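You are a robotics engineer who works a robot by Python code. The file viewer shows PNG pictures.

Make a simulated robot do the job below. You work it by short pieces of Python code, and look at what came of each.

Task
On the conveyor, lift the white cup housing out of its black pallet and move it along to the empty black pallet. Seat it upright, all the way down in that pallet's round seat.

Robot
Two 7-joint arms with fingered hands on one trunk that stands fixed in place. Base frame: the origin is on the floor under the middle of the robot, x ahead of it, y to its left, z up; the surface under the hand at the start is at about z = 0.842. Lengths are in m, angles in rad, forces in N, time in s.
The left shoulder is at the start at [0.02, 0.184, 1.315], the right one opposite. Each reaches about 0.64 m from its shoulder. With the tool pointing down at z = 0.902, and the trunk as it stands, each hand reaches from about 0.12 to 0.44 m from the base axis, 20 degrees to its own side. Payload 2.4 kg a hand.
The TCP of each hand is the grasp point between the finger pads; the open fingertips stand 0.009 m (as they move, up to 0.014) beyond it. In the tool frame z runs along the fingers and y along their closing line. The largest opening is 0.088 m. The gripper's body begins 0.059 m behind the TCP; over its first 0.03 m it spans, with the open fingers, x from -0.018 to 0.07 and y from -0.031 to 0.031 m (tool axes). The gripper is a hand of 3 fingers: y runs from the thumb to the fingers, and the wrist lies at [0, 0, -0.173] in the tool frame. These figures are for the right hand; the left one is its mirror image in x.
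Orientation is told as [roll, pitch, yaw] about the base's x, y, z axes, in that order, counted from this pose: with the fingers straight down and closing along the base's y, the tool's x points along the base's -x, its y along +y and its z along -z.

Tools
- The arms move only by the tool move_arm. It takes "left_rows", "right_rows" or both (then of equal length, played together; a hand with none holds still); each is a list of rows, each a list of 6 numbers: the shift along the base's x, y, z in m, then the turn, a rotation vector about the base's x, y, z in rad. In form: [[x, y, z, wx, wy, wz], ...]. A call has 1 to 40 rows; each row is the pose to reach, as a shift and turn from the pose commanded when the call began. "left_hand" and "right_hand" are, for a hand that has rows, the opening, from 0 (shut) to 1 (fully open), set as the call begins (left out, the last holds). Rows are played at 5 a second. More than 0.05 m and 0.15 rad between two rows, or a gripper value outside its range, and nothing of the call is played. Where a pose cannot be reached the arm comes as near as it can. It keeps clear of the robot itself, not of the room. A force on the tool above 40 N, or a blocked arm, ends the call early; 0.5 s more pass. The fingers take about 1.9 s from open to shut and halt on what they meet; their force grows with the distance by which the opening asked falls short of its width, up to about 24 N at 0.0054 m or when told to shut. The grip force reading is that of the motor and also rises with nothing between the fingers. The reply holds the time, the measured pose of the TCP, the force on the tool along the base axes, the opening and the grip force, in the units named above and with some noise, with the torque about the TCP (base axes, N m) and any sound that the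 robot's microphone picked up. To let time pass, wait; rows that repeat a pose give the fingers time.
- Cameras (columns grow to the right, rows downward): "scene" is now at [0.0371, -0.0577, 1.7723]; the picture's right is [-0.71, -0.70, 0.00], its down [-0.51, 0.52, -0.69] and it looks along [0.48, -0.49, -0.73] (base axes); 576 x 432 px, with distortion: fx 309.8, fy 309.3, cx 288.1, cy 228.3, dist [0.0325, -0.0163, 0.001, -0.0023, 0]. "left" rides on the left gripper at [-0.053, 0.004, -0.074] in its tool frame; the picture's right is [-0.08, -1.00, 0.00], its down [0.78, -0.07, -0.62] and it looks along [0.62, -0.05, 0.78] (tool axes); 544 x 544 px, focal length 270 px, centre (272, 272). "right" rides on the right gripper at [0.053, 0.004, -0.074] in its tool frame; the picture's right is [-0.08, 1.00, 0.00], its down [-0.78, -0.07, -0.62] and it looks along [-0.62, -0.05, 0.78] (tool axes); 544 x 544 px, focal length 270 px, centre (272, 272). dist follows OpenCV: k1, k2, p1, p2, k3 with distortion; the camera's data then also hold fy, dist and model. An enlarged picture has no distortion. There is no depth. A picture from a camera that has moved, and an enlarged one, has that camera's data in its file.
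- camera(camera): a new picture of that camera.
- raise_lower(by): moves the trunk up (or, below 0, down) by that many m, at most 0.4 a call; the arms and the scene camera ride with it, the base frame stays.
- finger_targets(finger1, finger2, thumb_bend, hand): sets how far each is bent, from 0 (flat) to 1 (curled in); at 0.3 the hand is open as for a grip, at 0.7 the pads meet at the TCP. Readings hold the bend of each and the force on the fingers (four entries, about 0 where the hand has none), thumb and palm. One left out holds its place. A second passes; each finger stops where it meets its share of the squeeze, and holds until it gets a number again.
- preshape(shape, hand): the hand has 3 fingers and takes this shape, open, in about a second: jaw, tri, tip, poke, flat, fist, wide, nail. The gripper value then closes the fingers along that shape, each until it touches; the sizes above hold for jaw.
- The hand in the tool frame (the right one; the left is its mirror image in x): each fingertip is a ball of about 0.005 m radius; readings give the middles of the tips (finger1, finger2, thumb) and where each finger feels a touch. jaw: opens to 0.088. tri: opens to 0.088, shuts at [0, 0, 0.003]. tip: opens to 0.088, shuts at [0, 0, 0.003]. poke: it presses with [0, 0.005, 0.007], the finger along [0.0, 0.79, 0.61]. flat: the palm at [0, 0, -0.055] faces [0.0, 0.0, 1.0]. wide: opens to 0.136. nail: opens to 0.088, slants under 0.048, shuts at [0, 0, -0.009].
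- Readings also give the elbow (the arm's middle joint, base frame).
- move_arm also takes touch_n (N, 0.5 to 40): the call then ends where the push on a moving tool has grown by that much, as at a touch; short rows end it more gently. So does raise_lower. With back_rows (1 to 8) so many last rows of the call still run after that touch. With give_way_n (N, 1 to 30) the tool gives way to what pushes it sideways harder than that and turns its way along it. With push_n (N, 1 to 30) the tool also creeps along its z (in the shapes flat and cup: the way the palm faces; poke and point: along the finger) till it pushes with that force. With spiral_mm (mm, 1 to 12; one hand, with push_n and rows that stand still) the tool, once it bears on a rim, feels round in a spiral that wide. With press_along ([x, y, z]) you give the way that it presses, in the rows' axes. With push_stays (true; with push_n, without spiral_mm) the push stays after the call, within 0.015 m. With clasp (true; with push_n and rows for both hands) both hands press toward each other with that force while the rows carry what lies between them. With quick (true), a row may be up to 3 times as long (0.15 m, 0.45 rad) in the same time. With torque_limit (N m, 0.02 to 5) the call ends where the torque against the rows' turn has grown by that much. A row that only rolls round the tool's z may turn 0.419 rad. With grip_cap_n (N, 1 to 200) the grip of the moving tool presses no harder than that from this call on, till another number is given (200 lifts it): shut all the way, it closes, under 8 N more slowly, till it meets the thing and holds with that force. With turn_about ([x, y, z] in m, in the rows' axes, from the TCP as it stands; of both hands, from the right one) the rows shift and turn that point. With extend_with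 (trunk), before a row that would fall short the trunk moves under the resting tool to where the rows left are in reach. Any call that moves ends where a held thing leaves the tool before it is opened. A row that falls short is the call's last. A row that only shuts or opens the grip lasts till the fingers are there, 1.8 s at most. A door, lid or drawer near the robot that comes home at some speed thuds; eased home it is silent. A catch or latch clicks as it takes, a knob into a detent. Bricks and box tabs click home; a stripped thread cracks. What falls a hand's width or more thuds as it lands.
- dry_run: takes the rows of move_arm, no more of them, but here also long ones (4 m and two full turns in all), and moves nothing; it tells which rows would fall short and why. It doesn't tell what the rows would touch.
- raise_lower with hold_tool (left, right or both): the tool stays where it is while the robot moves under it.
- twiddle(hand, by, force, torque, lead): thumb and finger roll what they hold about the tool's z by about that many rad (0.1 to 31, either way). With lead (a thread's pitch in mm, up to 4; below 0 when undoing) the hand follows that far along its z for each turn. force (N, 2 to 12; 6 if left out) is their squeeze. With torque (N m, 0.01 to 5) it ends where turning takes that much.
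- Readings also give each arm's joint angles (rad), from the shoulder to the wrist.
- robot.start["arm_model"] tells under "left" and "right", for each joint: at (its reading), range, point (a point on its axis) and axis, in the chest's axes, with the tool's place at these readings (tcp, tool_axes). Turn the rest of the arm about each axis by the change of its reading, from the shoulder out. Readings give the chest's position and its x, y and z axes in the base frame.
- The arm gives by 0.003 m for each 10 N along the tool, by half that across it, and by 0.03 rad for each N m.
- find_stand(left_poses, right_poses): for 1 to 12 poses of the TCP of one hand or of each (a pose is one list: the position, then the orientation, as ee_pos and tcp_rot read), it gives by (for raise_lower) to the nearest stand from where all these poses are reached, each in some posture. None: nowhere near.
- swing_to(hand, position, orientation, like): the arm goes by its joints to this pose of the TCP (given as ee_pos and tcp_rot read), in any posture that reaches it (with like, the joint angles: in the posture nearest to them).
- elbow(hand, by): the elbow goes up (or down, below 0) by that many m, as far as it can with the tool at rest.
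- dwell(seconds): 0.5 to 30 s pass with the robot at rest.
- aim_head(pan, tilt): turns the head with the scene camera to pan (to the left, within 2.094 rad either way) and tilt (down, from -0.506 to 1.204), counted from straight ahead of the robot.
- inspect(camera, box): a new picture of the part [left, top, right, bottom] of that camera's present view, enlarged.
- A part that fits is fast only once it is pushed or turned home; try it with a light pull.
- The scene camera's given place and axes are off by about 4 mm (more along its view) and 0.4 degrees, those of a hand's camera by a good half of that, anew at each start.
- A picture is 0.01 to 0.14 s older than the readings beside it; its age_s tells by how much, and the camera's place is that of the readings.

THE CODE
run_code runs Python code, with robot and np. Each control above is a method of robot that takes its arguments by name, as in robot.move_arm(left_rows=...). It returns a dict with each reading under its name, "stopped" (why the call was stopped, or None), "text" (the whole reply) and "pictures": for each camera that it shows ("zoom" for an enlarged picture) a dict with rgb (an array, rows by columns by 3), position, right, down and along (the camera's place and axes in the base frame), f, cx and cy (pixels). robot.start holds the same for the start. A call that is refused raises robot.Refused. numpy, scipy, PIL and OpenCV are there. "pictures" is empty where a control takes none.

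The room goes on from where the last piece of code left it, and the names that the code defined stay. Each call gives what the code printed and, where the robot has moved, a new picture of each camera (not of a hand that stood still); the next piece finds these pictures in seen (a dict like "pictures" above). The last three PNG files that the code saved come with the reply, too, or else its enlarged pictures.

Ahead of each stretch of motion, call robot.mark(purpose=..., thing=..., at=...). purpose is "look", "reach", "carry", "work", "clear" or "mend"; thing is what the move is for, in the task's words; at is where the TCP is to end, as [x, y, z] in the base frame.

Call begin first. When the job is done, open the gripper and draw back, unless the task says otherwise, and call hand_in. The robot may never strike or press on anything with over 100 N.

Request:
begin()

```text
The code runs in /workdir/runs/start0.
t: 0.0
left_ee_pos: [0.2757, -0.0024, 1.0837]
left_tcp_rot: [0.001, 0.001, 0.0]
left_force: [-0.5, -0.7, 0.0]
left_wrist_torque: [-0.01, 0.0, 0.02]
left_grip_width: 0.088
left_grasp_force: 0.1
left_shape: jaw
left_bend: [0.3, 0.3, 0.3]
left_finger forces: [0.0, 0.0, 0.0, 0.0, 0.0, 0.1]
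left_fingertips: [[-0.0079, 0.0488, 0.0024], [0.0069, 0.0488, 0.0032], [-0.0003, -0.0496, 0.0025]]
left_joint angles: [1.862, 0.106, 1.019, 1.834, 1.751, 1.007, 0.023]
left_elbow: [0.2527, 0.1891, 1.3713]
right_ee_pos: [0.1085, -0.4523, 1.1663]
right_tcp_rot: [0.0, -0.002, -0.001]
right_force: [1.3, 0.2, 0.6]
right_wrist_torque: [0.04, -0.01, 0.0]
right_grip_width: 0.0881
right_grasp_force: 0.0
right_shape: jaw
right_bend: [0.3, 0.3, 0.3]
right_finger forces: [0.1, 0.0, 0.1, 0.1, 0.0, 0.1]
right_fingertips: [[0.0079, 0.0489, 0.0042], [-0.0079, 0.0489, 0.0045], [0.0006, -0.0504, 0.0022]]
right_joint angles: [2.269, 0.302, -1.405, 2.058, -2.07, 0.969, -0.572]
right_elbow: [0.1896, -0.2799, 1.455]
trunk travel left (down, up): [-0.529, 0.301]
chest position: [-0.0002, -0.0004, 1.3145]
chest axes: [[1.0, 0.0, -0.0002], [0.0, 1.0, 0.0001], [0.0002, -0.0001, 1.0]]
head pan, tilt: [-0.792, 0.815]
at 0 s; pictures: scene, right, left
```

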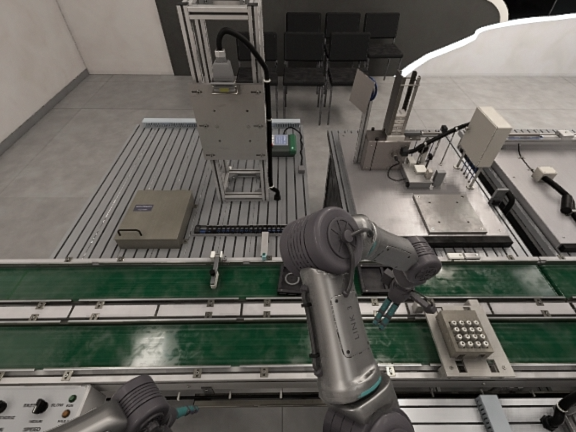

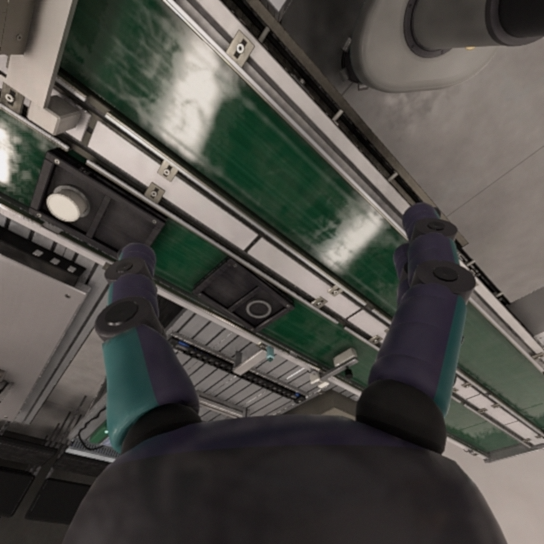

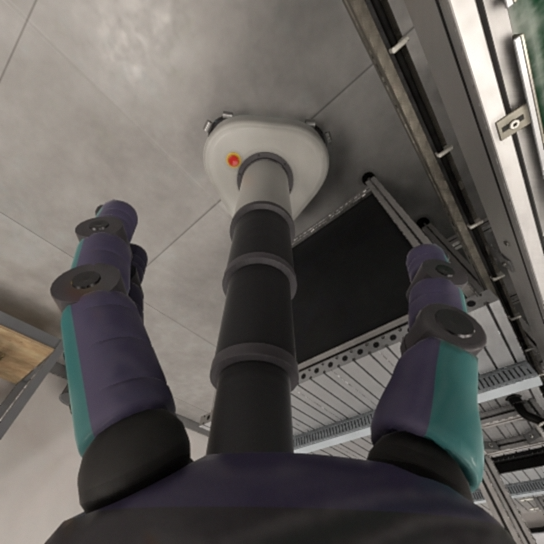

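```python
print(robot.start.keys())
for k,v in robot.start['pictures'].items():
    print(k,{a:(b if a!='rgb' else b.shape) for a,b in v.items()})
print(robot.start['arm_model'])
from PIL import Image
a=robot.inspect(camera='right',box=[20,130,180,290]); print(a['text'])
b=robot.inspect(camera='right',box=[180,230,310,360])
c=robot.inspect(camera='scene',box=[260,220,420,340])
for n,x in zip('abc',(a,b,c)):
    Image.fromarray(x['pictures']['zoom']['rgb']).save(f'{n}.png')
    print({k:(v if k!='rgb' else v.shape) for k,v in x['pictures']['zoom'].items()})
```

```text
dict_keys(['stopped', 'text', 't', 'left_ee_pos', 'left_tcp_rot', 'left_force', 'left_wrist_torque', 'left_grip_width', 'left_grasp_force', 'left_shape', 'left_bend', 'left_finger forces', 'left_fingertips', 'left_joint angles', 'left_elbow', 'right_ee_pos', 'right_tcp_rot', 'right_force', 'right_wrist_torque', 'right_grip_width', 'right_grasp_force', 'right_shape', 'right_bend', 'right_finger forces', 'right_fingertips', 'right_joint angles', 'right_elbow', 'trunk travel left (down, up)', 'chest position', 'chest axes', 'head pan, tilt', 'pictures', 'arm_model'])
scene {'position': array([ 0.0371, -0.0577,  1.7723]), 'right': array([-7.124e-01, -7.018e-01,  1.000e-04]), 'down': array([-0.5108,  0.5184, -0.6859]), 'along': array([ 0.4813, -0.4886, -0.7277]), 'f': 309.8, 'cx': 288.1, 'cy': 228.3, 'fy': 309.3, 'dist': array([ 0.0325, -0.0163,  0.001 , -0.0023,  0.    ]), 'model': 'radial', 'age_s': 0.04, 'rgb': (432, 576, 3)}
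right {'position': array([ 0.0572, -0.447 ,  1.2395]), 'right': array([ 0.0852,  0.9963, -0.0025]), 'down': array([ 0.7811, -0.0653,  0.621 ]), 'along': array([ 0.6186, -0.0548, -0.7838]), 'f': 269.8, 'cx': 272.0, 'cy': 272.0, 'age_s': 0.025, 'rgb': (544, 544, 3)}
left {'position': array([0.3263, 0.0012, 1.1581]), 'right': array([ 8.620e-02, -9.963e-01, -5.000e-04]), 'down': array([-0.7797, -0.0678,  0.6224]), 'along': array([-0.6201, -0.0533, -0.7827]), 'f': 269.8, 'cx': 272.0, 'cy': 272.0, 'age_s': 0.041, 'rgb': (544, 544, 3)}
{'left': {'at': [1.86157, 0.10699, 1.0191, 1.83504, 1.75004, 1.0074, 0.02339], 'range': [[-1.15192, 2.96706], [-0.40143, 2.56563], [-2.56563, 2.56563], [0.03491, 2.51327], [-2.86234, 2.86234], [-2.00713, 2.00713], [-3.00197, 3.00197]], 'point': [[0.0197, 0.1233, 0.0002], [0.0197, 0.1845, 0.0002], [0.088, 0.1921, 0.0207], [0.2537, 0.1878, 0.056], [0.2781, 0.125, 0.0222], [0.2751, -0.0019, -0.058], [0.2752, -0.0019, -0.113]], 'axis': [[0.0, -1.0, 0.0001], [-0.2868, 0.0001, 0.958], [-0.9525, -0.1068, -0.2852], [0.1907, 0.5211, -0.8319], [0.0196, 0.8453, 0.534], [0.9997, -0.0233, 0.0003], [-0.0003, 0.0001, 1.0]], 'slides': [False, False, False, False, False, False, False], 'tcp': [0.2752, -0.0019, -0.2311], 'tool_axes': [[-1.0, 0.0, -0.0003], [0.0, 1.0, -0.0001], [0.0003, -0.0001, -1.0]]}, 'right': {'at': [2.26963, 0.30177, -1.40429, 2.05705, -2.07083, 0.96866, -0.57194], 'range': [[-1.15192, 2.96706], [-0.40143, 2.56563], [-2.56563, 2.56563], [0.03491, 2.51327], [-2.86234, 2.86234], [-2.00713, 2.00713], [-3.00197, 3.00197]], 'point': [[0.0197, -0.123, 0.0003], [0.0197, -0.1842, 0.0003], [0.0721, -0.2055, 0.0444], [0.1914, -0.2799, 0.139], [0.1754, -0.3473, 0.1094], [0.1085, -0.4515, 0.0244], [0.1085, -0.4515, -0.0306]], 'axis': [[0.0, -1.0, 0.0001],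 [0.6436, -0.0001, -0.7654], [0.7308, -0.2972, 0.6145], [0.6724, 0.1582, -0.7231], [-0.4456, -0.6936, -0.566], [0.8411, -0.5409, 0.0007], [0.0003, -0.0008, -1.0]], 'slides': [False, False, False, False, False, False, False], 'tcp': [0.1086, -0.4516, -0.1487], 'tool_axes': [[-1.0, -0.0005, -0.0003], [-0.0005, 1.0, -0.0008], [0.0003, -0.0008, -1.0]]}}
3.40 times; it has an f, cx and cy of its own
{'position': array([ 0.0572, -0.447 ,  1.2395]), 'right': array([ 0.0852,  0.9963, -0.0025]), 'down': array([ 0.7811, -0.0653,  0.621 ]), 'along': array([ 0.6186, -0.0548, -0.7838]), 'f': 917.4, 'cx': 856.8, 'cy': 482.8, 'age_s': 0.025, 'rgb': (544, 544, 3)}
{'position': array([ 0.0572, -0.447 ,  1.2395]), 'right': array([ 0.0852,  0.9963, -0.0025]), 'down': array([ 0.7811, -0.0653,  0.621 ]), 'along': array([ 0.6186, -0.0548, -0.7838]), 'f': 1129.1, 'cx': 385.0, 'cy': 175.8, 'age_s': 0.025, 'rgb': (544, 544, 3)}
{'position': array([ 0.0371, -0.0577,  1.7723]), 'right': array([-7.124e-01, -7.018e-01,  1.000e-04]), 'down': array([-0.5108,  0.5184, -0.6859]), 'along': array([ 0.4813, -0.4886, -0.7277]), 'f': 1117.8, 'cx': 101.1, 'cy': 31.7, 'age_s': 0.04, 'rgb': (435, 576, 3)}
at 0 s; pictures: a.png, b.png, c.png
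```

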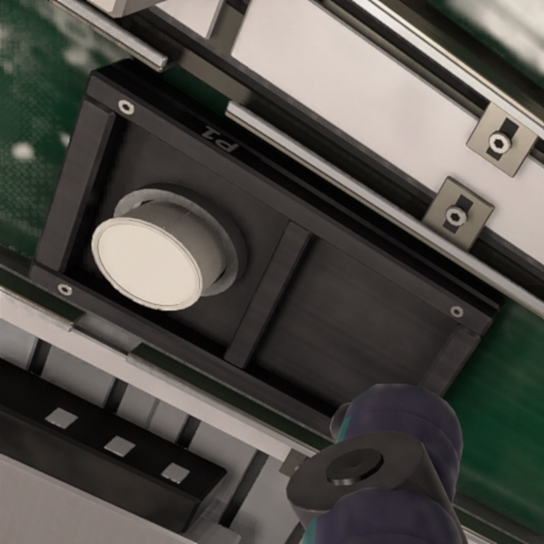

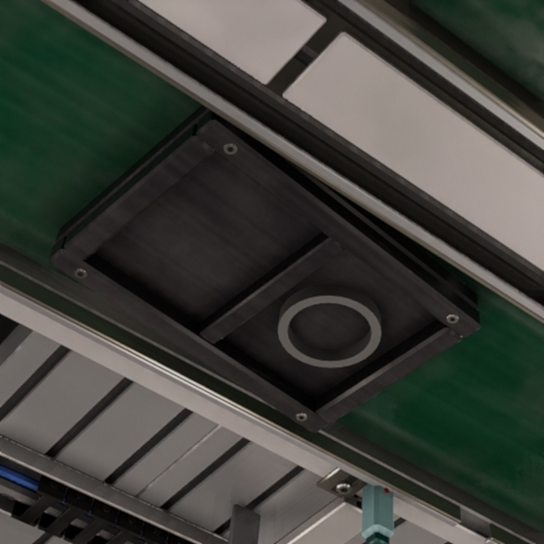

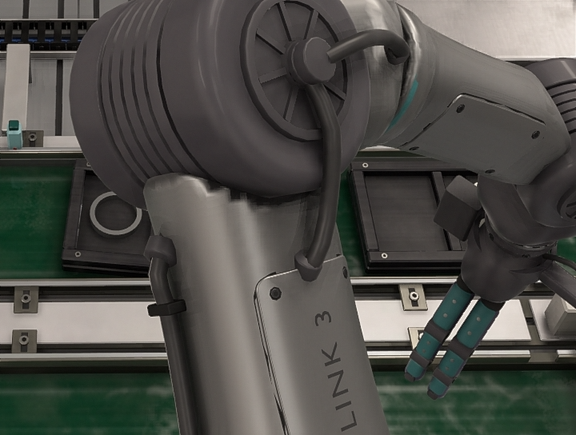

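```python
import cv2
def ray(p,u,v):
    if p.get('dist') is not None:
        K=np.array([[p['f'],0,p['cx']],[0,p.get('fy',p['f']),p['cy']],[0,0,1]])
        x,y=cv2.undistortPoints(np.array([[[u,v]]],float),K,np.array(p['dist']))[0,0]
    else:
        x=(u-p['cx'])/p['f']; y=(v-p['cy'])/p.get('fy',p['f'])
    d=np.array(p['along'])+x*np.array(p['right'])+y*np.array(p['down'])
    return np.array(p['position']),d/np.linalg.norm(d)
def tri(*rs):
    A=np.zeros((3,3));b=np.zeros(3)
    for o,d in rs:
        M=np.eye(3)-np.outer(d,d);A+=M;b+=M@o
    x=np.linalg.solve(A,b)
    return x,[float(np.linalg.norm(np.cross(x-o,d))) for o,d in rs]
def onz(p,u,v,z):
    o,d=ray(p,u,v);return o+d*(z-o[2])/d[2]
def proj(p,X):
    d=np.array(X)-np.array(p['position'])
    z=d@p['along'];return np.array([p['cx']+p['f']*(d@p['right'])/z,p['cy']+p.get('fy',p['f'])*(d@p['down'])/z])
A,B,C=[x['pictures']['zoom'] for x in (a,b,c)]
print('ring',tri(ray(B,330,331),ray(C,116,213)))
print('screw',tri(ray(B,452,319),ray(C,77,254)))
print('P1 screw near',tri(ray(A,457,312),ray(C,384,256)))
Z={}
for n,cam,box in [('a','right',[35,175,100,240]),('b','right',[230,280,290,340]),('c','scene',[270,255,330,300])]:
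    Z[n]=robot.inspect(camera=cam,box=box)['pictures']['zoom']
    Image.fromarray(Z[n]['rgb']).save(n+'.png')
```

```text
ring (array([ 0.46435572, -0.51174525,  0.8476373 ]), [0.0021295696918064173, 0.0021295696918064238])
screw (array([ 0.45650818, -0.45049089,  0.85183392]), [0.001915414396317441, 0.0019154143963173475])
P1 screw near (array([ 0.24849096, -0.65677265,  0.84746814]), [0.0016070243910679593, 0.001607024391068096])
at 0 s; pictures: a.png, b.png, c.png
```

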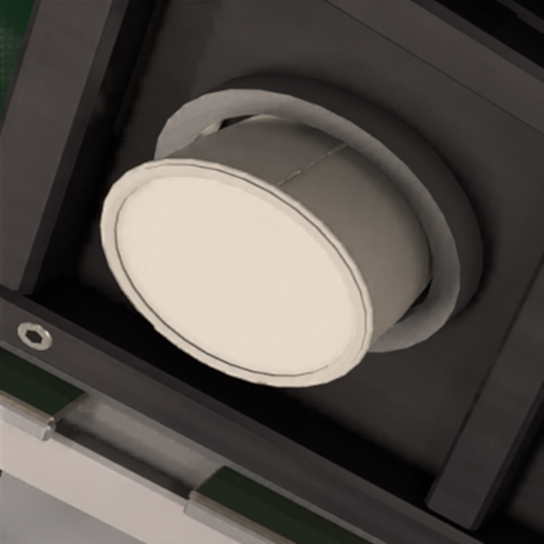

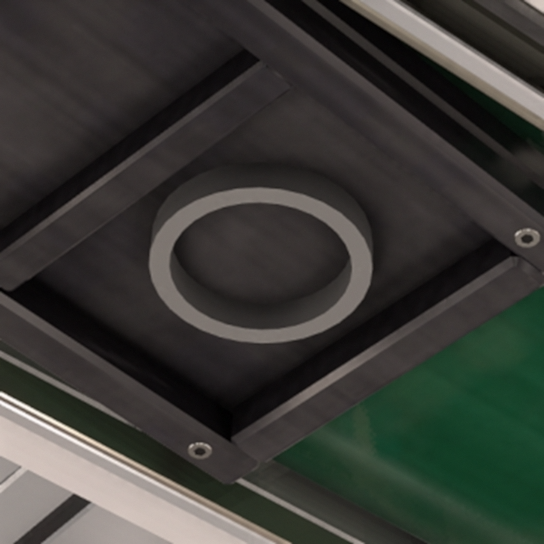

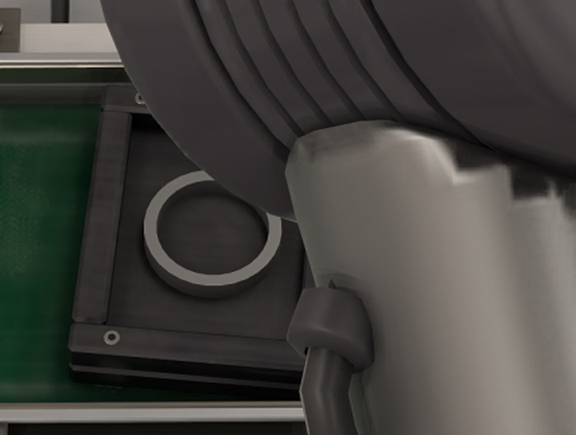

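```python
def fitc(p,pts,z):
    P=np.array([onz(p,u,v,z) for u,v in pts])[:,:2]
    M=np.c_[2*P,np.ones(len(P))];s=np.linalg.lstsq(M,(P**2).sum(1),rcond=None)[0]
    r=np.sqrt(s[2]+s[0]**2+s[1]**2)
    return s[:2].round(4),round(2*r,4),np.round(np.std(np.linalg.norm(P-s[:2],axis=1)),5)
for z in (0.842,0.848,0.854):
    print(z)
    print(' empty outer',fitc(Z['b'],[(149,263),(260,187),(373,268),(262,343),(185,322),(335,208)],z))
    print(' empty inner',fitc(Z['b'],[(170,262),(260,202),(352,267),(262,329)],z))
    print(' empty outer scene',fitc(Z['c'],[(144,229),(212,286),(281,232),(195,171)],z))
    print(' empty inner scene',fitc(Z['c'],[(156,229),(212,275),(269,232),(203,181)],z))
    print(' src outer',fitc(Z['a'],[(156,150),(180,109),(240,89),(330,109),(420,184),(461,275),(440,330),(390,351)],z))
for z in (0.87,0.875,0.88,0.885,0.89):
    print(z,' cup top',fitc(Z['a'],[(101,220),(125,173),(180,158),(270,182),(345,250),(373,325),(345,373),(290,387),(200,363),(125,295)],z))
```

```text
0.842
 empty outer (array([ 0.4693, -0.5113]), np.float64(0.0523), np.float64(0.00012))
 empty inner (array([ 0.4691, -0.5112]), np.float64(0.0424), np.float64(1e-05))
 empty outer scene (array([ 0.469 , -0.5168]), np.float64(0.0516), np.float64(0.00019))
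 empty inner scene (array([ 0.4688, -0.5167]), np.float64(0.0422), np.float64(4e-05))
 src outer (array([ 0.2059, -0.7742]), np.float64(0.052), np.float64(0.00023))
0.848
 empty outer (array([ 0.463 , -0.5103]), np.float64(0.0515), np.float64(0.00012))
 empty inner (array([ 0.4629, -0.5102]), np.float64(0.0417), np.float64(1e-05))
 empty outer scene (array([ 0.4662, -0.5138]), np.float64(0.0512), np.float64(0.00019))
 empty inner scene (array([ 0.466 , -0.5137]), np.float64(0.0419), np.float64(4e-05))
 src outer (array([ 0.2037, -0.7693]), np.float64(0.0512), np.float64(0.00023))
0.854
 empty outer (array([ 0.4568, -0.5093]), np.float64(0.0507), np.float64(0.00012))
 empty inner (array([ 0.4567, -0.5093]), np.float64(0.0411), np.float64(1e-05))
 empty outer scene (array([ 0.4634, -0.5109]), np.float64(0.0509), np.float64(0.00018))
 empty inner scene (array([ 0.4632, -0.5108]), np.float64(0.0416), np.float64(4e-05))
 src outer (array([ 0.2014, -0.7643]), np.float64(0.0504), np.float64(0.00022))
0.87  cup top (array([ 0.2034, -0.769 ]), np.float64(0.0436), np.float64(0.00033))
0.875  cup top (array([ 0.2015, -0.7646]), np.float64(0.043), np.float64(0.00032))
0.88  cup top (array([ 0.1995, -0.7603]), np.float64(0.0424), np.float64(0.00032))
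0.885  cup top (array([ 0.1975, -0.7559]), np.float64(0.0418), np.float64(0.00031))
0.89  cup top (array([ 0.1955, -0.7516]), np.float64(0.0413), np.float64(0.00031))
at 0 s; pictures: none, as the robot has not moved
```

```python
from scipy.spatial.transform import Rotation as Rot
R0=np.diag([-1.,1,-1])
def R_of(rpy): return Rot.from_euler('xyz',rpy).as_matrix()@R0
def rpy_of(R): return Rot.from_matrix(R@R0).as_euler('xyz')
def Rtool(az,tilt,spin):
    return Rot.from_euler('z',az).as_matrix()@Rot.from_euler('y',-tilt).as_matrix()@R0@Rot.from_euler('z',spin).as_matrix()
src=np.array([0.2037,-0.7693,0.861]); dst=np.array([0.464,-0.511,0.861])
for name,P,az in (('src',src,-72.5),('dst',dst,-36.4)):
  for spin in (0,180):
    for t in (0,20,30,40,50,60,70,80,90):
        R=Rtool(np.radians(az),np.radians(t),np.radians(spin))
        try:
            r=robot.find_stand(right_poses=[list(P)+list(rpy_of(R))])
            print(name,spin,t,r['text'][:150].replace('\n',' | '))
        except Exception as e: print(name,spin,t,'ERR',e)
z=robot.inspect(camera='scene',box=[350,230,470,350])['pictures']['zoom']; Image.fromarray(z['rgb']).save('a.png')
z=robot.inspect(camera='scene',box=[400,200,576,400])['pictures']['zoom']; Image.fromarray(z['rgb']).save('b.png')
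z=robot.inspect(camera='right',box=[0,0,250,250])['pictures']['zoom']; Image.fromarray(z['rgb']).save('c.png')
```

```text
src 0 0 by: None
src 0 20 by: None
src 0 30 by: None
src 0 40 by: None
src 0 50 by: None
src 0 60 by: None
src 0 70 by: None
src 0 80 by: None
solution.py:74: UserWarning: Gimbal lock detected. Setting third angle to zero since it is not possible to uniquely determine all angles.
src 0 90 by: None
src 180 0 by: None
src 180 20 by: None
src 180 30 by: None
src 180 40 by: None
src 180 50 by: None
src 180 60 by: None
src 180 70 by: None
src 180 80 by: None
src 180 90 by: None
dst 0 0 by: None
dst 0 20 by: None
dst 0 30 by: None
dst 0 40 by: None
dst 0 50 by: -0.3
dst 0 60 by: -0.4
dst 0 70 by: -0.4
dst 0 80 by: -0.4
dst 0 90 by: -0.4
dst 180 0 by: None
dst 180 20 by: None
dst 180 30 by: None
dst 180 40 by: None
dst 180 50 by: -0.3
dst 180 60 by: -0.4
dst 180 70 by: -0.4
dst 180 80 by: -0.4
dst 180 90 by: -0.4
at 0 s; pictures: scene, a.png, b.png, c.png
```

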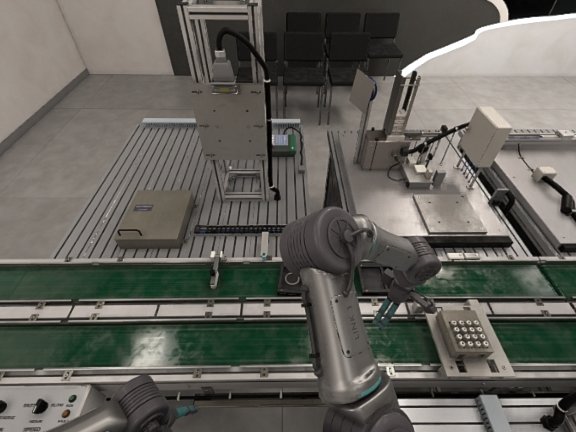

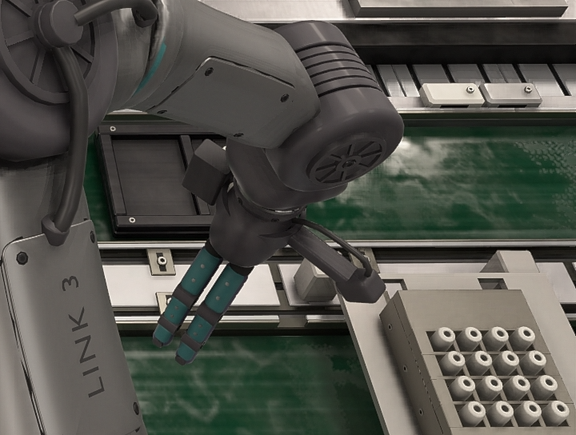

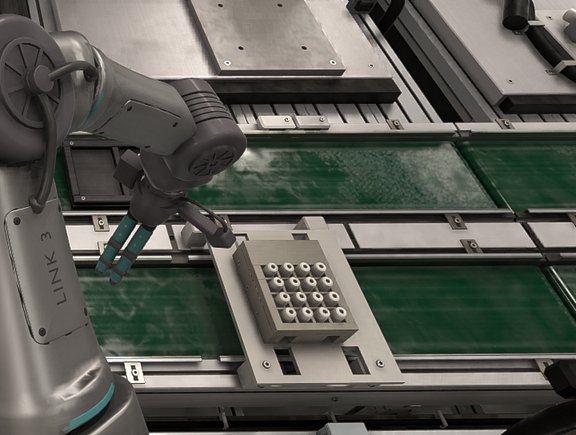

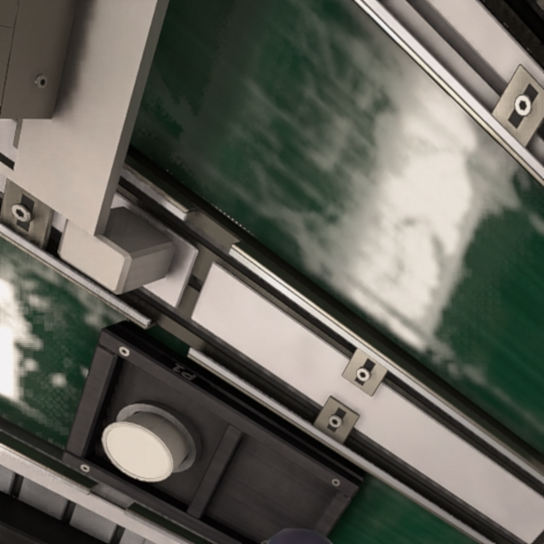

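```python
AM=robot.start['arm_model']
def fk(q,side='right',chest=np.array([0,0,1.3145]),allp=False):
    m=AM[side];R=np.eye(3);t=np.zeros(3);pts=[];axs=[]
    for i in range(7):
        ax=np.array(m['axis'][i]);ax=ax/np.linalg.norm(ax);p=np.array(m['point'][i])
        pts.append(R@p+t+chest);axs.append(R@ax)
        Ri=Rot.from_rotvec(ax*(q[i]-m['at'][i])).as_matrix()
        t=R@(p-Ri@p)+t;R=R@Ri
    P=R@np.array(m['tcp'])+t+chest;Rt=R@np.array(m['tool_axes']).T
    return (P,Rt,np.array(pts),np.array(axs)) if allp else (P,Rt)
q0=np.array(AM['right']['at'])
for q4 in (0.035,0.1,0.2,0.3,0.4,0.6,0.8):
    q=q0.copy();q[3]=q4
    P,Rt,pts,axs=fk(q,allp=True)
    print(q4,np.linalg.norm(pts[5]-pts[1]),np.linalg.norm(P-pts[5]))
print(fk(np.zeros(7),allp=True))
for d in (0.54,0.56,0.57,0.58,0.59,0.6,0.61,0.62):
  out=[]
  for t in (55,60,65,70,75,80,85):
    az=np.radians(-72.5)
    P=[0.02+d*np.cos(az),-0.184+d*np.sin(az),0.861]
    R=Rtool(az,np.radians(t),np.pi)
    out.append(robot.find_stand(right_poses=[list(P)+list(rpy_of(R))])['text'][4:30])
  print(d,out)
```

```text
0.035 0.4608230398899143 0.17310005777006546
0.1 0.4620209566227087 0.17310005777006549
0.2 0.46291227049538836 0.17310005777006554
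0.3 0.4626483343824621 0.1731000577700655
0.4 0.46122981105648075 0.17310005777006549
0.6 0.4549461424953962 0.1731000577700654
0.8 0.4441243557150193 0.1731000577700654
(array([ 0.01994148, -0.18435859,  0.68173346]), array([[-4.95155656e-05,  1.00000040e+00,  2.83620539e-04],
       [ 1.00000013e+00,  4.98299200e-05, -2.61574249e-04],
       [-2.61988251e-04,  2.83757536e-04, -1.00000029e+00]]), array([[ 0.0197    , -0.123     ,  1.3148    ],
       [ 0.01969531, -0.1842    ,  1.31481006],
       [ 0.01974668, -0.184194  ,  1.24308658],
       [-0.00637789, -0.1841815 ,  1.07565147],
       [ 0.01983611, -0.1842122 ,  1.0050275 ],
       [ 0.01986985, -0.18428642,  0.85483348],
       [ 0.01991353, -0.18426313,  0.7998335 ]]), array([[ 0.00000000e+00, -9.99999995e-01,  9.99999995e-05],
       [-9.99999944e-01, -2.34927740e-05, -3.34558468e-04],
       [ 3.00263151e-04, -1.52115401e-04, -9.99999943e-01],
       [ 2.52497826e-05,  9.99999983e-01, -1.80037417e-04],
       [ 3.05055681e-04, -2.54404406e-04, -9.99999921e-01],
       [-1.02561948e-05, -9.99999962e-01,  2.76521081e-04],
       [ 2.83620435e-04, -2.61574153e-04, -9.99999926e-01]]))
0.54 ['-0.3', '-0.4', '-0.4', '-0.4', '-0.4', '-0.4', '-0.4']
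0.56 ['-0.3', '-0.4', '-0.4', '-0.4', '-0.4', '-0.4', '-0.4']
0.57 ['-0.3', '-0.4', '-0.4', '-0.4', '-0.4', '-0.4', '-0.4']
0.58 ['None', '-0.4', '-0.4', '-0.4', '-0.4', '-0.4', '-0.4']
0.59 ['None', 'None', '-0.4', '-0.4', '-0.4', '-0.4', '-0.4']
0.6 ['None', 'None', 'None', '-0.4', '-0.4', '-0.4', '-0.4']
0.61 ['None', 'None', 'None', 'None', 'None', 'None', '-0.4']
0.62 ['None', 'None', 'None', 'None', 'None', 'None', 'None']
at 0 s; pictures: scene
```

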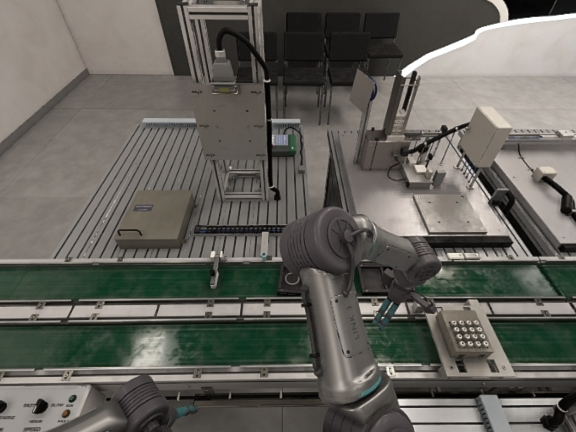

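```python
S0=robot.camera(camera='scene')['pictures']['scene']; RC0=robot.camera(camera='right')['pictures']['right']; LC0=robot.camera(camera='left')['pictures']['left']
def zoom(cam,box,name,scale=1):
    z=robot.inspect(camera=cam,box=box)['pictures']['zoom']
    im=Image.fromarray(z['rgb'])
    if scale!=1: im=im.resize((int(im.width*scale),int(im.height*scale)),Image.BICUBIC)
    im.save(name+'.png');return z
Z1=zoom('scene',[405,285,525,385],'a')
Z2=zoom('right',[0,0,150,150],'b')
Z3=zoom('scene',[0,300,240,432],'c')
```

```text
at 0 s; pictures: a.png, b.png, c.png
```

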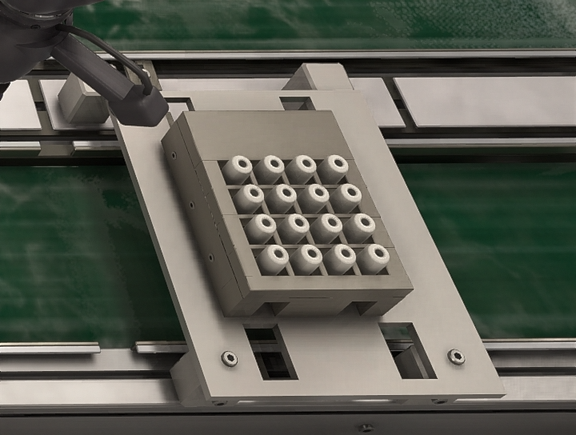

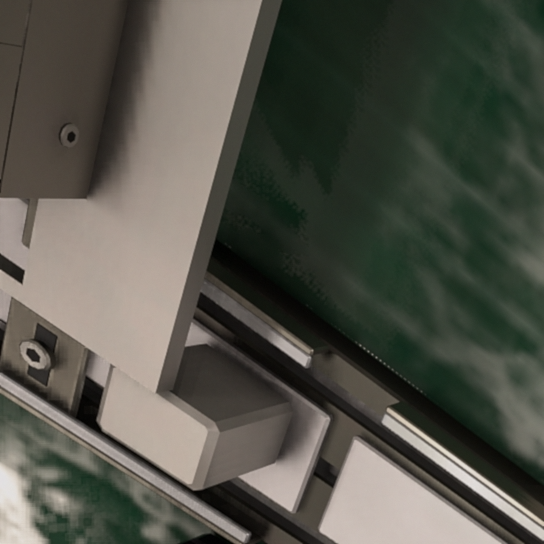

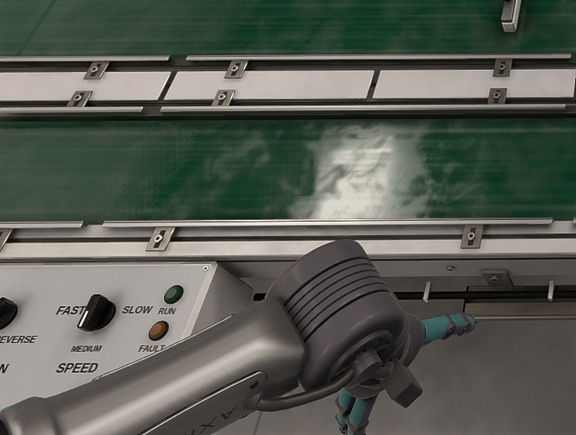

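```python
np.set_printoptions(precision=4,suppress=True,linewidth=150)
print('box screw',tri(ray(Z1,174,155),ray(Z2,70,135)))
print('box bottom corner',tri(ray(Z1,161,141),ray(Z2,87,198)))
print('block corner',tri(ray(Z1,80,97),ray(Z2,215,425)))
print('bracket far',tri(ray(C,414,296),ray(A,457,216)))
print('bracket near',tri(ray(C,417,335),ray(A,499,143)))
for z in (0.86,0.87,0.88,0.89,0.9):
    print(z,'plate edge right cam',onz(Z2,157,392,z),onz(Z2,262,0,z),' scene',onz(Z1,116,125,z),onz(Z1,209,397,z))
for z in (0.9,0.92,0.94):
    print(z,'box top',[onz(Z1,u,v,z) for u,v in [(184,111),(331,110),(413,289),(251,291)]])
sv=np.array([0.7124,0.7018,0]);nv=np.array([0.7018,-0.7124,0])
for v in (258,265,300,303,320,323,366,378,385):
    p=onz(S0,230,v,0.84);print(v,p,round(p@nv,3))
for z in (0.8,0.84,0.88):
    print('panel',z,onz(Z3,216,262,z),onz(Z3,173,293,z),onz(Z3,96,310,z),onz(Z3,190,340,z))
print('P1 screws',[onz(A,u,v,0.848) for u,v in [(126,106),(457,312),(65,289)]])
print('P2 screws',[onz(B,u,v,0.848) for u,v in [(230,149),(452,319),(301,416),(80,273)]])
```

```text
box screw (array([ 0.0258, -0.6543,  0.9473]), [0.0011822922223351127, 0.0011822922223349976])
box bottom corner (array([ 0.0364, -0.6599,  0.9442]), [0.0011599197931412533, 0.0011599197931413232])
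block corner (array([ 0.1057, -0.823 ,  0.7072]), [0.00047938844699404033, 0.0004793884469939945])
bracket far (array([ 0.2034, -0.641 ,  0.8461]), [0.0021779263927015594, 0.0021779263927017133])
bracket near (array([ 0.1807, -0.6203,  0.8268]), [0.003384209726513781, 0.0033842097265137493])
0.86 plate edge right cam [ 0.0807 -0.7285  0.86  ] [-0.0053 -0.6429  0.86  ]  scene [ 0.0657 -0.7114  0.86  ] [-0.0691 -0.5777  0.86  ]
0.87 plate edge right cam [ 0.0801 -0.7211  0.87  ] [-0.0037 -0.6377  0.87  ]  scene [ 0.0654 -0.7043  0.87  ] [-0.0679 -0.572   0.87  ]
0.88 plate edge right cam [ 0.0795 -0.7137  0.88  ] [-0.002  -0.6325  0.88  ]  scene [ 0.0651 -0.6971  0.88  ] [-0.0668 -0.5663  0.88  ]
0.89 plate edge right cam [ 0.0789 -0.7063  0.89  ] [-0.0004 -0.6274  0.89  ]  scene [ 0.0648 -0.6899  0.89  ] [-0.0656 -0.5606  0.89  ]
0.9 plate edge right cam [ 0.0782 -0.6988  0.9   ] [ 0.0013 -0.6222  0.9   ]  scene [ 0.0645 -0.6828  0.9   ] [-0.0644 -0.5549  0.9   ]
0.9 box top [array([ 0.0355, -0.7266,  0.9   ]), array([-0.0384, -0.8004,  0.9   ]), array([-0.1281, -0.7104,  0.9   ]), array([-0.0543, -0.6359,  0.9   ])]
0.92 box top [array([ 0.0355, -0.7113,  0.92  ]), array([-0.0366, -0.7834,  0.92  ]), array([-0.1243, -0.6954,  0.92  ]), array([-0.0522, -0.6226,  0.92  ])]
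0.94 box top [array([ 0.0355, -0.6959,  0.94  ]), array([-0.0349, -0.7664,  0.94  ]), array([-0.1205, -0.6804,  0.94  ]), array([-0.0501, -0.6094,  0.94  ])]
258 [ 0.7017 -0.4193  0.84  ] 0.791
265 [ 0.6757 -0.399   0.84  ] 0.758
300 [ 0.5594 -0.3081  0.84  ] 0.612
303 [ 0.5503 -0.3011  0.84  ] 0.601
320 [ 0.5017 -0.2632  0.84  ] 0.54
323 [ 0.4935 -0.2569  0.84  ] 0.529
366 [ 0.3882 -0.175   0.84  ] 0.397
378 [ 0.3622 -0.1549  0.84  ] 0.365
385 [ 0.3477 -0.1436  0.84  ] 0.346
panel 0.8 [0.6498 0.1311 0.8   ] [0.6514 0.1802 0.8   ] [0.696  0.2491 0.8   ] [0.588  0.1853 0.8   ]
panel 0.84 [0.6246 0.1233 0.84  ] [0.6261 0.1704 0.84  ] [0.6689 0.2365 0.84  ] [0.5654 0.1753 0.84  ]
panel 0.88 [0.5994 0.1155 0.88  ] [0.6009 0.1606 0.88  ] [0.6418 0.2239 0.88  ] [0.5427 0.1653 0.88  ]
P1 screws [array([ 0.144 , -0.7572,  0.848 ]), array([ 0.2472, -0.6548,  0.848 ]), array([ 0.2202, -0.8334,  0.848 ])]
P2 screws [array([ 0.3458, -0.5402,  0.848 ]), array([ 0.4584, -0.4492,  0.848 ]), array([ 0.525 , -0.5328,  0.848 ]), array([ 0.4128, -0.6238,  0.848 ])]
at 0 s; pictures: none, as the robot has not moved
```

```python
st=robot.start
Pr=np.array(st['right_ee_pos']);Rr=R_of(st['right_tcp_rot'])
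Pl=np.array(st['left_ee_pos']);Rl=R_of(st['left_tcp_rot'])
o1,d1=ray(S0,387,275.5);o2,d2=ray(Z3,400,385)
Mx=np.diag([-1,1,1.])
print('wrist box in right tool frame',tri((Rr.T@(o1-Pr),Rr.T@d1),(Mx@Rl.T@(o2-Pl),Mx@Rl.T@d2)))
def row(P,R,P0,R0_): return list(np.array(P)-P0)+list(Rot.from_matrix(R@R0_.T).as_rotvec())
az=np.radians(-72.5)
for drop in (0.32,0.35,0.38):
  for t in (62,66,70,74,78):
    R=Rtool(az,np.radians(t),np.pi)
    P=src+[0,0,drop]
    u=np.array([np.cos(az),np.sin(az),0])
    r=robot.dry_run(right_rows=[row(P-0.07*u+[0,0,0.03],R,Pr,Rr),row(P,R,Pr,Rr)])
    print(drop,t,r['text'][:400].replace('\n',' | '))
```

```text
wrist box in right tool frame (array([-0.0333,  0.0072, -0.1005]), [0.003621627310932189, 0.0036216273109321837])
0.32 62 every row is in reach | right fingertips at the last pose, as now bent (base frame): [[0.16, -0.79, 1.186], [0.157, -0.783, 1.172], [0.253, -0.756, 1.18]]
0.32 66 every row is in reach | right fingertips at the last pose, as now bent (base frame): [[0.159, -0.79, 1.187], [0.157, -0.784, 1.172], [0.253, -0.756, 1.18]]
0.32 70 every row is in reach | right fingertips at the last pose, as now bent (base frame): [[0.159, -0.79, 1.187], [0.158, -0.785, 1.172], [0.253, -0.756, 1.18]]
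0.32 74 every row is in reach | right fingertips at the last pose, as now bent (base frame): [[0.159, -0.789, 1.188], [0.158, -0.785, 1.172], [0.253, -0.756, 1.18]]
0.32 78 every row is in reach | right fingertips at the last pose, as now bent (base frame): [[0.159, -0.789, 1.188], [0.158, -0.786, 1.173], [0.253, -0.756, 1.18]]
0.35 62 every row is in reach | right fingertips at the last pose, as now bent (base frame): [[0.16, -0.79, 1.216], [0.157, -0.783, 1.202], [0.253, -0.756, 1.21]]
0.35 66 every row is in reach | right fingertips at the last pose, as now bent (base frame): [[0.159, -0.79, 1.217], [0.157, -0.784, 1.202], [0.253, -0.756, 1.21]]
0.35 70 every row is in reach | right fingertips at the last pose, as now bent (base frame): [[0.159, -0.79, 1.217], [0.158, -0.785, 1.202], [0.253, -0.756, 1.21]]
0.35 74 every row is in reach | right fingertips at the last pose, as now bent (base frame): [[0.159, -0.789, 1.218], [0.158, -0.785, 1.202], [0.253, -0.756, 1.21]]
0.35 78 every row is in reach | right fingertips at the last pose, as now bent (base frame): [[0.159, -0.789, 1.218], [0.158, -0.786, 1.203], [0.253, -0.756, 1.21]]
0.38 62 every row is in reach | right fingertips at the last pose, as now bent (base frame): [[0.16, -0.79, 1.246], [0.157, -0.783, 1.232], [0.253, -0.756, 1.24]]
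0.38 66 every row is in reach | right fingertips at the last pose, as now bent (base frame): [[0.159, -0.79, 1.247], [0.157, -0.784, 1.232], [0.253, -0.756, 1.24]]
0.38 70 every row is in reach | right fingertips at the last pose, as now bent (base frame): [[0.159, -0.79, 1.247], [0.158, -0.785, 1.232], [0.253, -0.756, 1.24]]
0.38 74 every row is in reach | right fingertips at the last pose, as now bent (base frame): [[0.159, -0.789, 1.248], [0.158, -0.785, 1.232], [0.253, -0.756, 1.24]]
0.38 78 every row is in reach | right fingertips at the last pose, as now bent (base frame): [[0.159, -0.789, 1.248], [0.158, -0.786, 1.233], [0.253, -0.756, 1.24]]
at 0 s; pictures: scene
```

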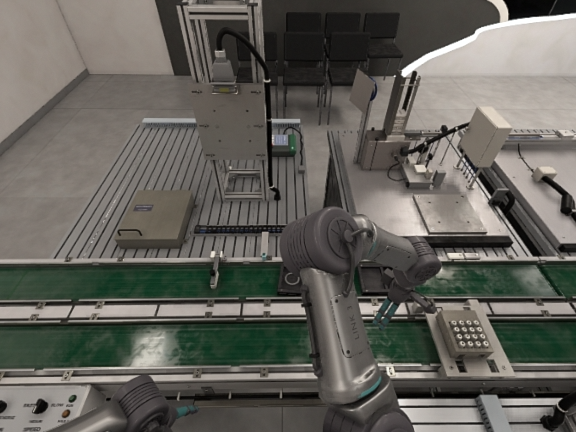

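```python
W1=zoom('scene',[365,255,445,335],'a')
W2=zoom('scene',[130,372,210,432],'b')
def draw(p,pts,name,col=(255,0,0)):
    im=p['rgb'].copy()
    for X in pts:
        u,v=proj(p,X);cv2.circle(im,(int(round(u)),int(round(v))),2,col,-1)
    Image.fromarray(im).save(name+'.png')
draw(W1,[Pr+Rr@np.array([x,0,z]) for x in (0,-0.02,-0.04) for z in (0,-0.03,-0.06,-0.09,-0.12)],'a')
draw(W2,[Pl+Rl@np.array([-x,0,z]) for x in (0,-0.02,-0.04) for z in (0,-0.03,-0.06,-0.09,-0.12)],'b')
W3=zoom('scene',[380,352,576,432],'c')
```

```text
at 0 s; pictures: a.png, b.png, c.png
```

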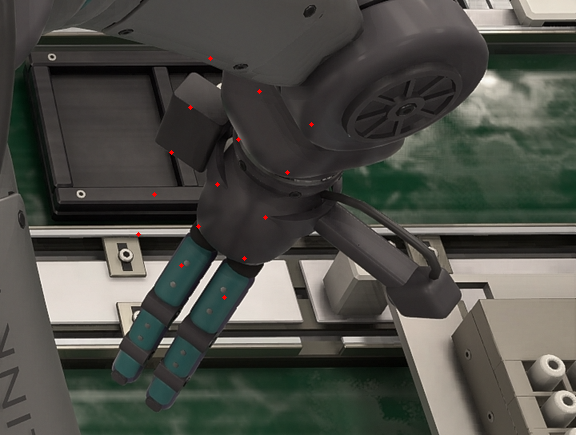

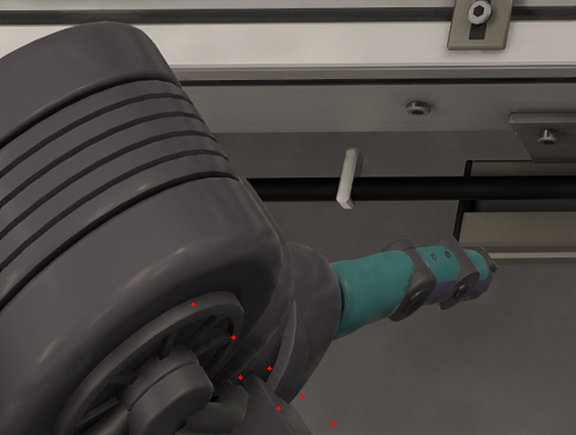

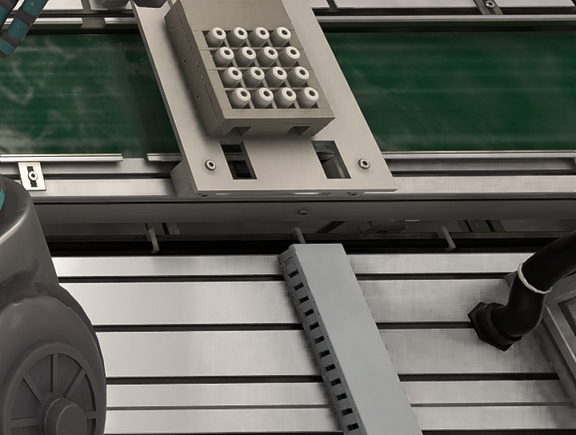

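```python
TILT=np.radians(64);AZ=np.radians(-72.5);DROP=0.37
u=np.array([np.cos(AZ),np.sin(AZ),0])
Rg=Rtool(AZ,TILT,np.pi)
def ease(n):
    s=np.arange(1,n+1)/n
    return 0.35*s+0.65*(s*s*(3-2*s))
def line_rows(P0,Ra,P1,Rb,n):
    rv=Rot.from_matrix(Rb@Ra.T).as_rotvec()
    return [list((np.array(P1)-P0)*s)+list(rv*s) for s in ease(n)]
pre=np.array([0.2037,-0.7693,0.863])-0.05*u+[0,0,0.05]
rows1=line_rows(Pr,Rr,pre+[0,0,DROP],Rg,20)
d=np.diff(np.vstack([np.zeros(6),rows1]),axis=0)
print(pre,np.linalg.norm(d[:,:3],axis=1).max(),np.linalg.norm(d[:,3:],axis=1).max())
r=robot.dry_run(right_rows=rows1);print(r['text'],r.keys())
def ik(P,R,q,it=60):
    q=q.copy()
    for _ in range(it):
        p,Rt,pts,axs=fk(q,allp=True)
        e=np.r_[P-p,Rot.from_matrix(R@Rt.T).as_rotvec()]
        if np.linalg.norm(e)<1e-5:break
        J=np.vstack([np.cross(axs,p-pts).T,axs.T])
        q+=J.T@np.linalg.solve(J@J.T+1e-5*np.eye(6),e)
    return q
q=q0.copy()
for rw in rows1:
    q=ik(Pr+rw[:3],Rot.from_rotvec(rw[3:]).as_matrix()@Rr,q)
    print(q.round(2),fk(q,allp=True)[2][3].round(3))
```

```text
[ 0.1887 -0.7216  0.913 ] 0.02010791696738701 0.13829065233143775
every row is in reach
right fingertips at the last pose, as now bent (base frame): [[0.144, -0.743, 1.289], [0.142, -0.736, 1.274], [0.238, -0.709, 1.282]] dict_keys(['stopped', 'text', 'every row is in reach', 'right fingertips at the last pose, as now bent (base frame)', 'pictures'])
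[ 2.26  0.3  -1.41  2.03 -2.08  0.96 -0.58] [ 0.193 -0.279  1.453]
[ 2.25  0.29 -1.41  2.01 -2.09  0.95 -0.6 ] [ 0.195 -0.277  1.451]
[ 2.24  0.28 -1.41  1.97 -2.1   0.92 -0.63] [ 0.197 -0.275  1.449]
[ 2.22  0.27 -1.41  1.94 -2.12  0.89 -0.66] [ 0.2   -0.273  1.447]
[ 2.21  0.26 -1.41  1.9  -2.13  0.86 -0.71] [ 0.202 -0.272  1.445]
[ 2.2   0.26 -1.4   1.86 -2.14  0.81 -0.77] [ 0.203 -0.271  1.444]
[ 2.2   0.27 -1.4   1.82 -2.14  0.75 -0.84] [ 0.204 -0.272  1.442]
[ 2.19  0.27 -1.39  1.78 -2.15  0.69 -0.92] [ 0.204 -0.274  1.442]
[ 2.2   0.29 -1.38  1.74 -2.15  0.61 -1.01] [ 0.202 -0.277  1.442]
[ 2.22  0.31 -1.37  1.7  -2.15  0.52 -1.12] [ 0.197 -0.282  1.444]
[ 2.26  0.35 -1.34  1.66 -2.15  0.42 -1.25] [ 0.191 -0.289  1.447]
[ 2.31  0.39 -1.31  1.62 -2.16  0.32 -1.38] [ 0.181 -0.298  1.452]
[ 2.38  0.44 -1.27  1.58 -2.18  0.21 -1.52] [ 0.167 -0.31   1.458]
[ 2.46  0.51 -1.23  1.53 -2.23  0.11 -1.66] [ 0.15  -0.322  1.462]
[ 2.55  0.58 -1.19  1.47 -2.3   0.03 -1.78] [ 0.132 -0.335  1.465]
[ 2.63  0.65 -1.16  1.41 -2.38 -0.03 -1.88] [ 0.115 -0.348  1.463]
[ 2.7   0.71 -1.13  1.35 -2.47 -0.06 -1.95] [ 0.1   -0.358  1.46 ]
[ 2.76  0.77 -1.12  1.29 -2.55 -0.07 -2.02] [ 0.089 -0.367  1.455]
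[ 2.8   0.82 -1.1   1.24 -2.61 -0.07 -2.07] [ 0.08  -0.374  1.449]
[ 2.83  0.85 -1.09  1.19 -2.66 -0.07 -2.1 ] [ 0.074 -0.379  1.444]
at 0 s; pictures: scene
```

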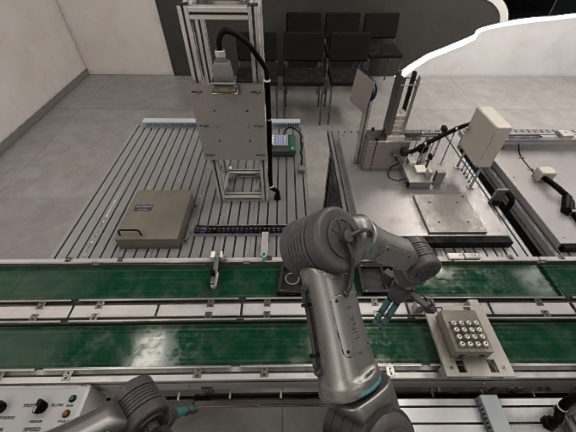

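```python
def show(r,side='right'):
    print('t',r['t'],'stopped',r['stopped'])
    for k in ('ee_pos','tcp_rot','force','wrist_torque','grip_width','grasp_force','finger forces','fingertips','joint angles','elbow'):
        print(' ',k,r.get(f'{side}_{k}'))
    print('  chest',r.get('chest position'),'left',r.get('left_ee_pos'),r.get('left_force'))
robot.mark(purpose='reach',thing='white cup housing',at=[float(x) for x in pre+[0,0,DROP]])
r1=robot.move_arm(right_rows=rows1,right_hand=0.76)
print(r1['text'])
Pc=Pr+rows1[-1][:3];Rc=Rg.copy()
print('wanted',Pc,rpy_of(Rg))
```

```text
t: 4.5
left_ee_pos: [0.2761, -0.0025, 1.0834]
left_tcp_rot: [0.001, 0.001, 0.0]
left_force: [0.2, 1.1, -0.5]
left_wrist_torque: [0.0, 0.02, -0.01]
left_grip_width: 0.088
left_grasp_force: 0.1
left_shape: jaw
left_bend: [0.3, 0.3, 0.3]
left_finger forces: [0.0, 0.0, 0.1, 0.0, 0.0, 0.1]
left_fingertips: [[-0.0079, 0.0488, 0.0024], [0.0069, 0.0488, 0.0032], [-0.0003, -0.0496, 0.0025]]
left_joint angles: [1.861, 0.106, 1.019, 1.833, 1.751, 1.007, 0.023]
left_elbow: [0.2541, 0.1865, 1.3668]
right_ee_pos: [0.1884, -0.7207, 1.2835]
right_tcp_rot: [0.009, 1.12, 1.881]
right_force: [0.5, -0.3, 1.6]
right_wrist_torque: [-0.02, -0.01, 0.02]
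right_grip_width: 0.0647
right_grasp_force: 0.1
right_shape: jaw
right_bend: [0.4, 0.4, 0.41]
right_finger forces: [0.1, 0.0, 0.1, 0.1, 0.1, 0.1]
right_fingertips: [[0.0083, 0.0393, 0.0026], [-0.0078, 0.0391, 0.0032], [0.0001, -0.0392, 0.003]]
right_joint angles: [2.84, 0.848, -1.087, 1.208, -2.648, -0.086, -2.124]
right_elbow: [0.0764, -0.3799, 1.4464]
right joints allow a turn about the tool's z of: [5.76, -1.047]
trunk travel left (down, up): [-0.529, 0.301]
chest position: [-0.0001, -0.0004, 1.3145]
chest axes: [[1.0, 0.0, -0.0003], [0.0, 1.0, 0.0001], [0.0003, -0.0001, 1.0]]
head pan, tilt: [-0.792, 0.815]
wanted [ 0.1887 -0.7216  1.283 ] [0.     1.117  1.8762]
at 5 s; pictures: scene, right
```

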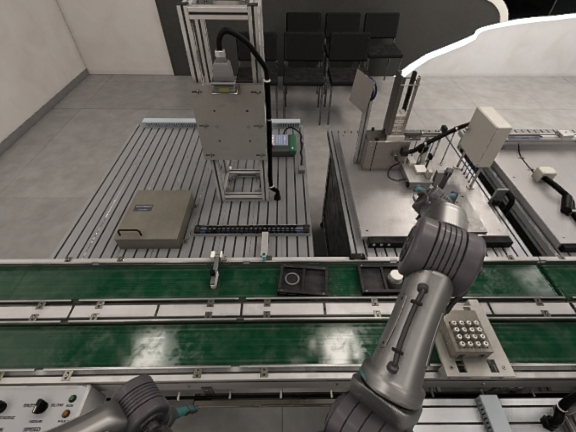

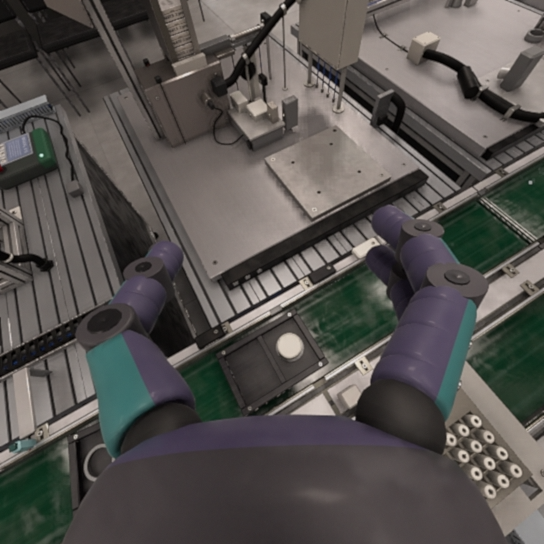

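```python
H1=zoom('right',[250,305,340,395],'a')
S1=zoom('scene',[270,255,335,303],'b')
S2=zoom('scene',[352,255,417,303],'c')
print({k:v for k,v in H1.items() if k!='rgb'})
```

```text
{'position': array([ 0.1731, -0.6811,  1.3616]), 'right': array([-0.9623, -0.262 , -0.0725]), 'down': array([-0.2061,  0.8772, -0.4338]), 'along': array([ 0.1773, -0.4025, -0.8981]), 'f': 1630.9, 'cx': 133.0, 'cy': -199.5, 'age_s': 0.03}
at 5 s; pictures: a.png, b.png, c.png
```

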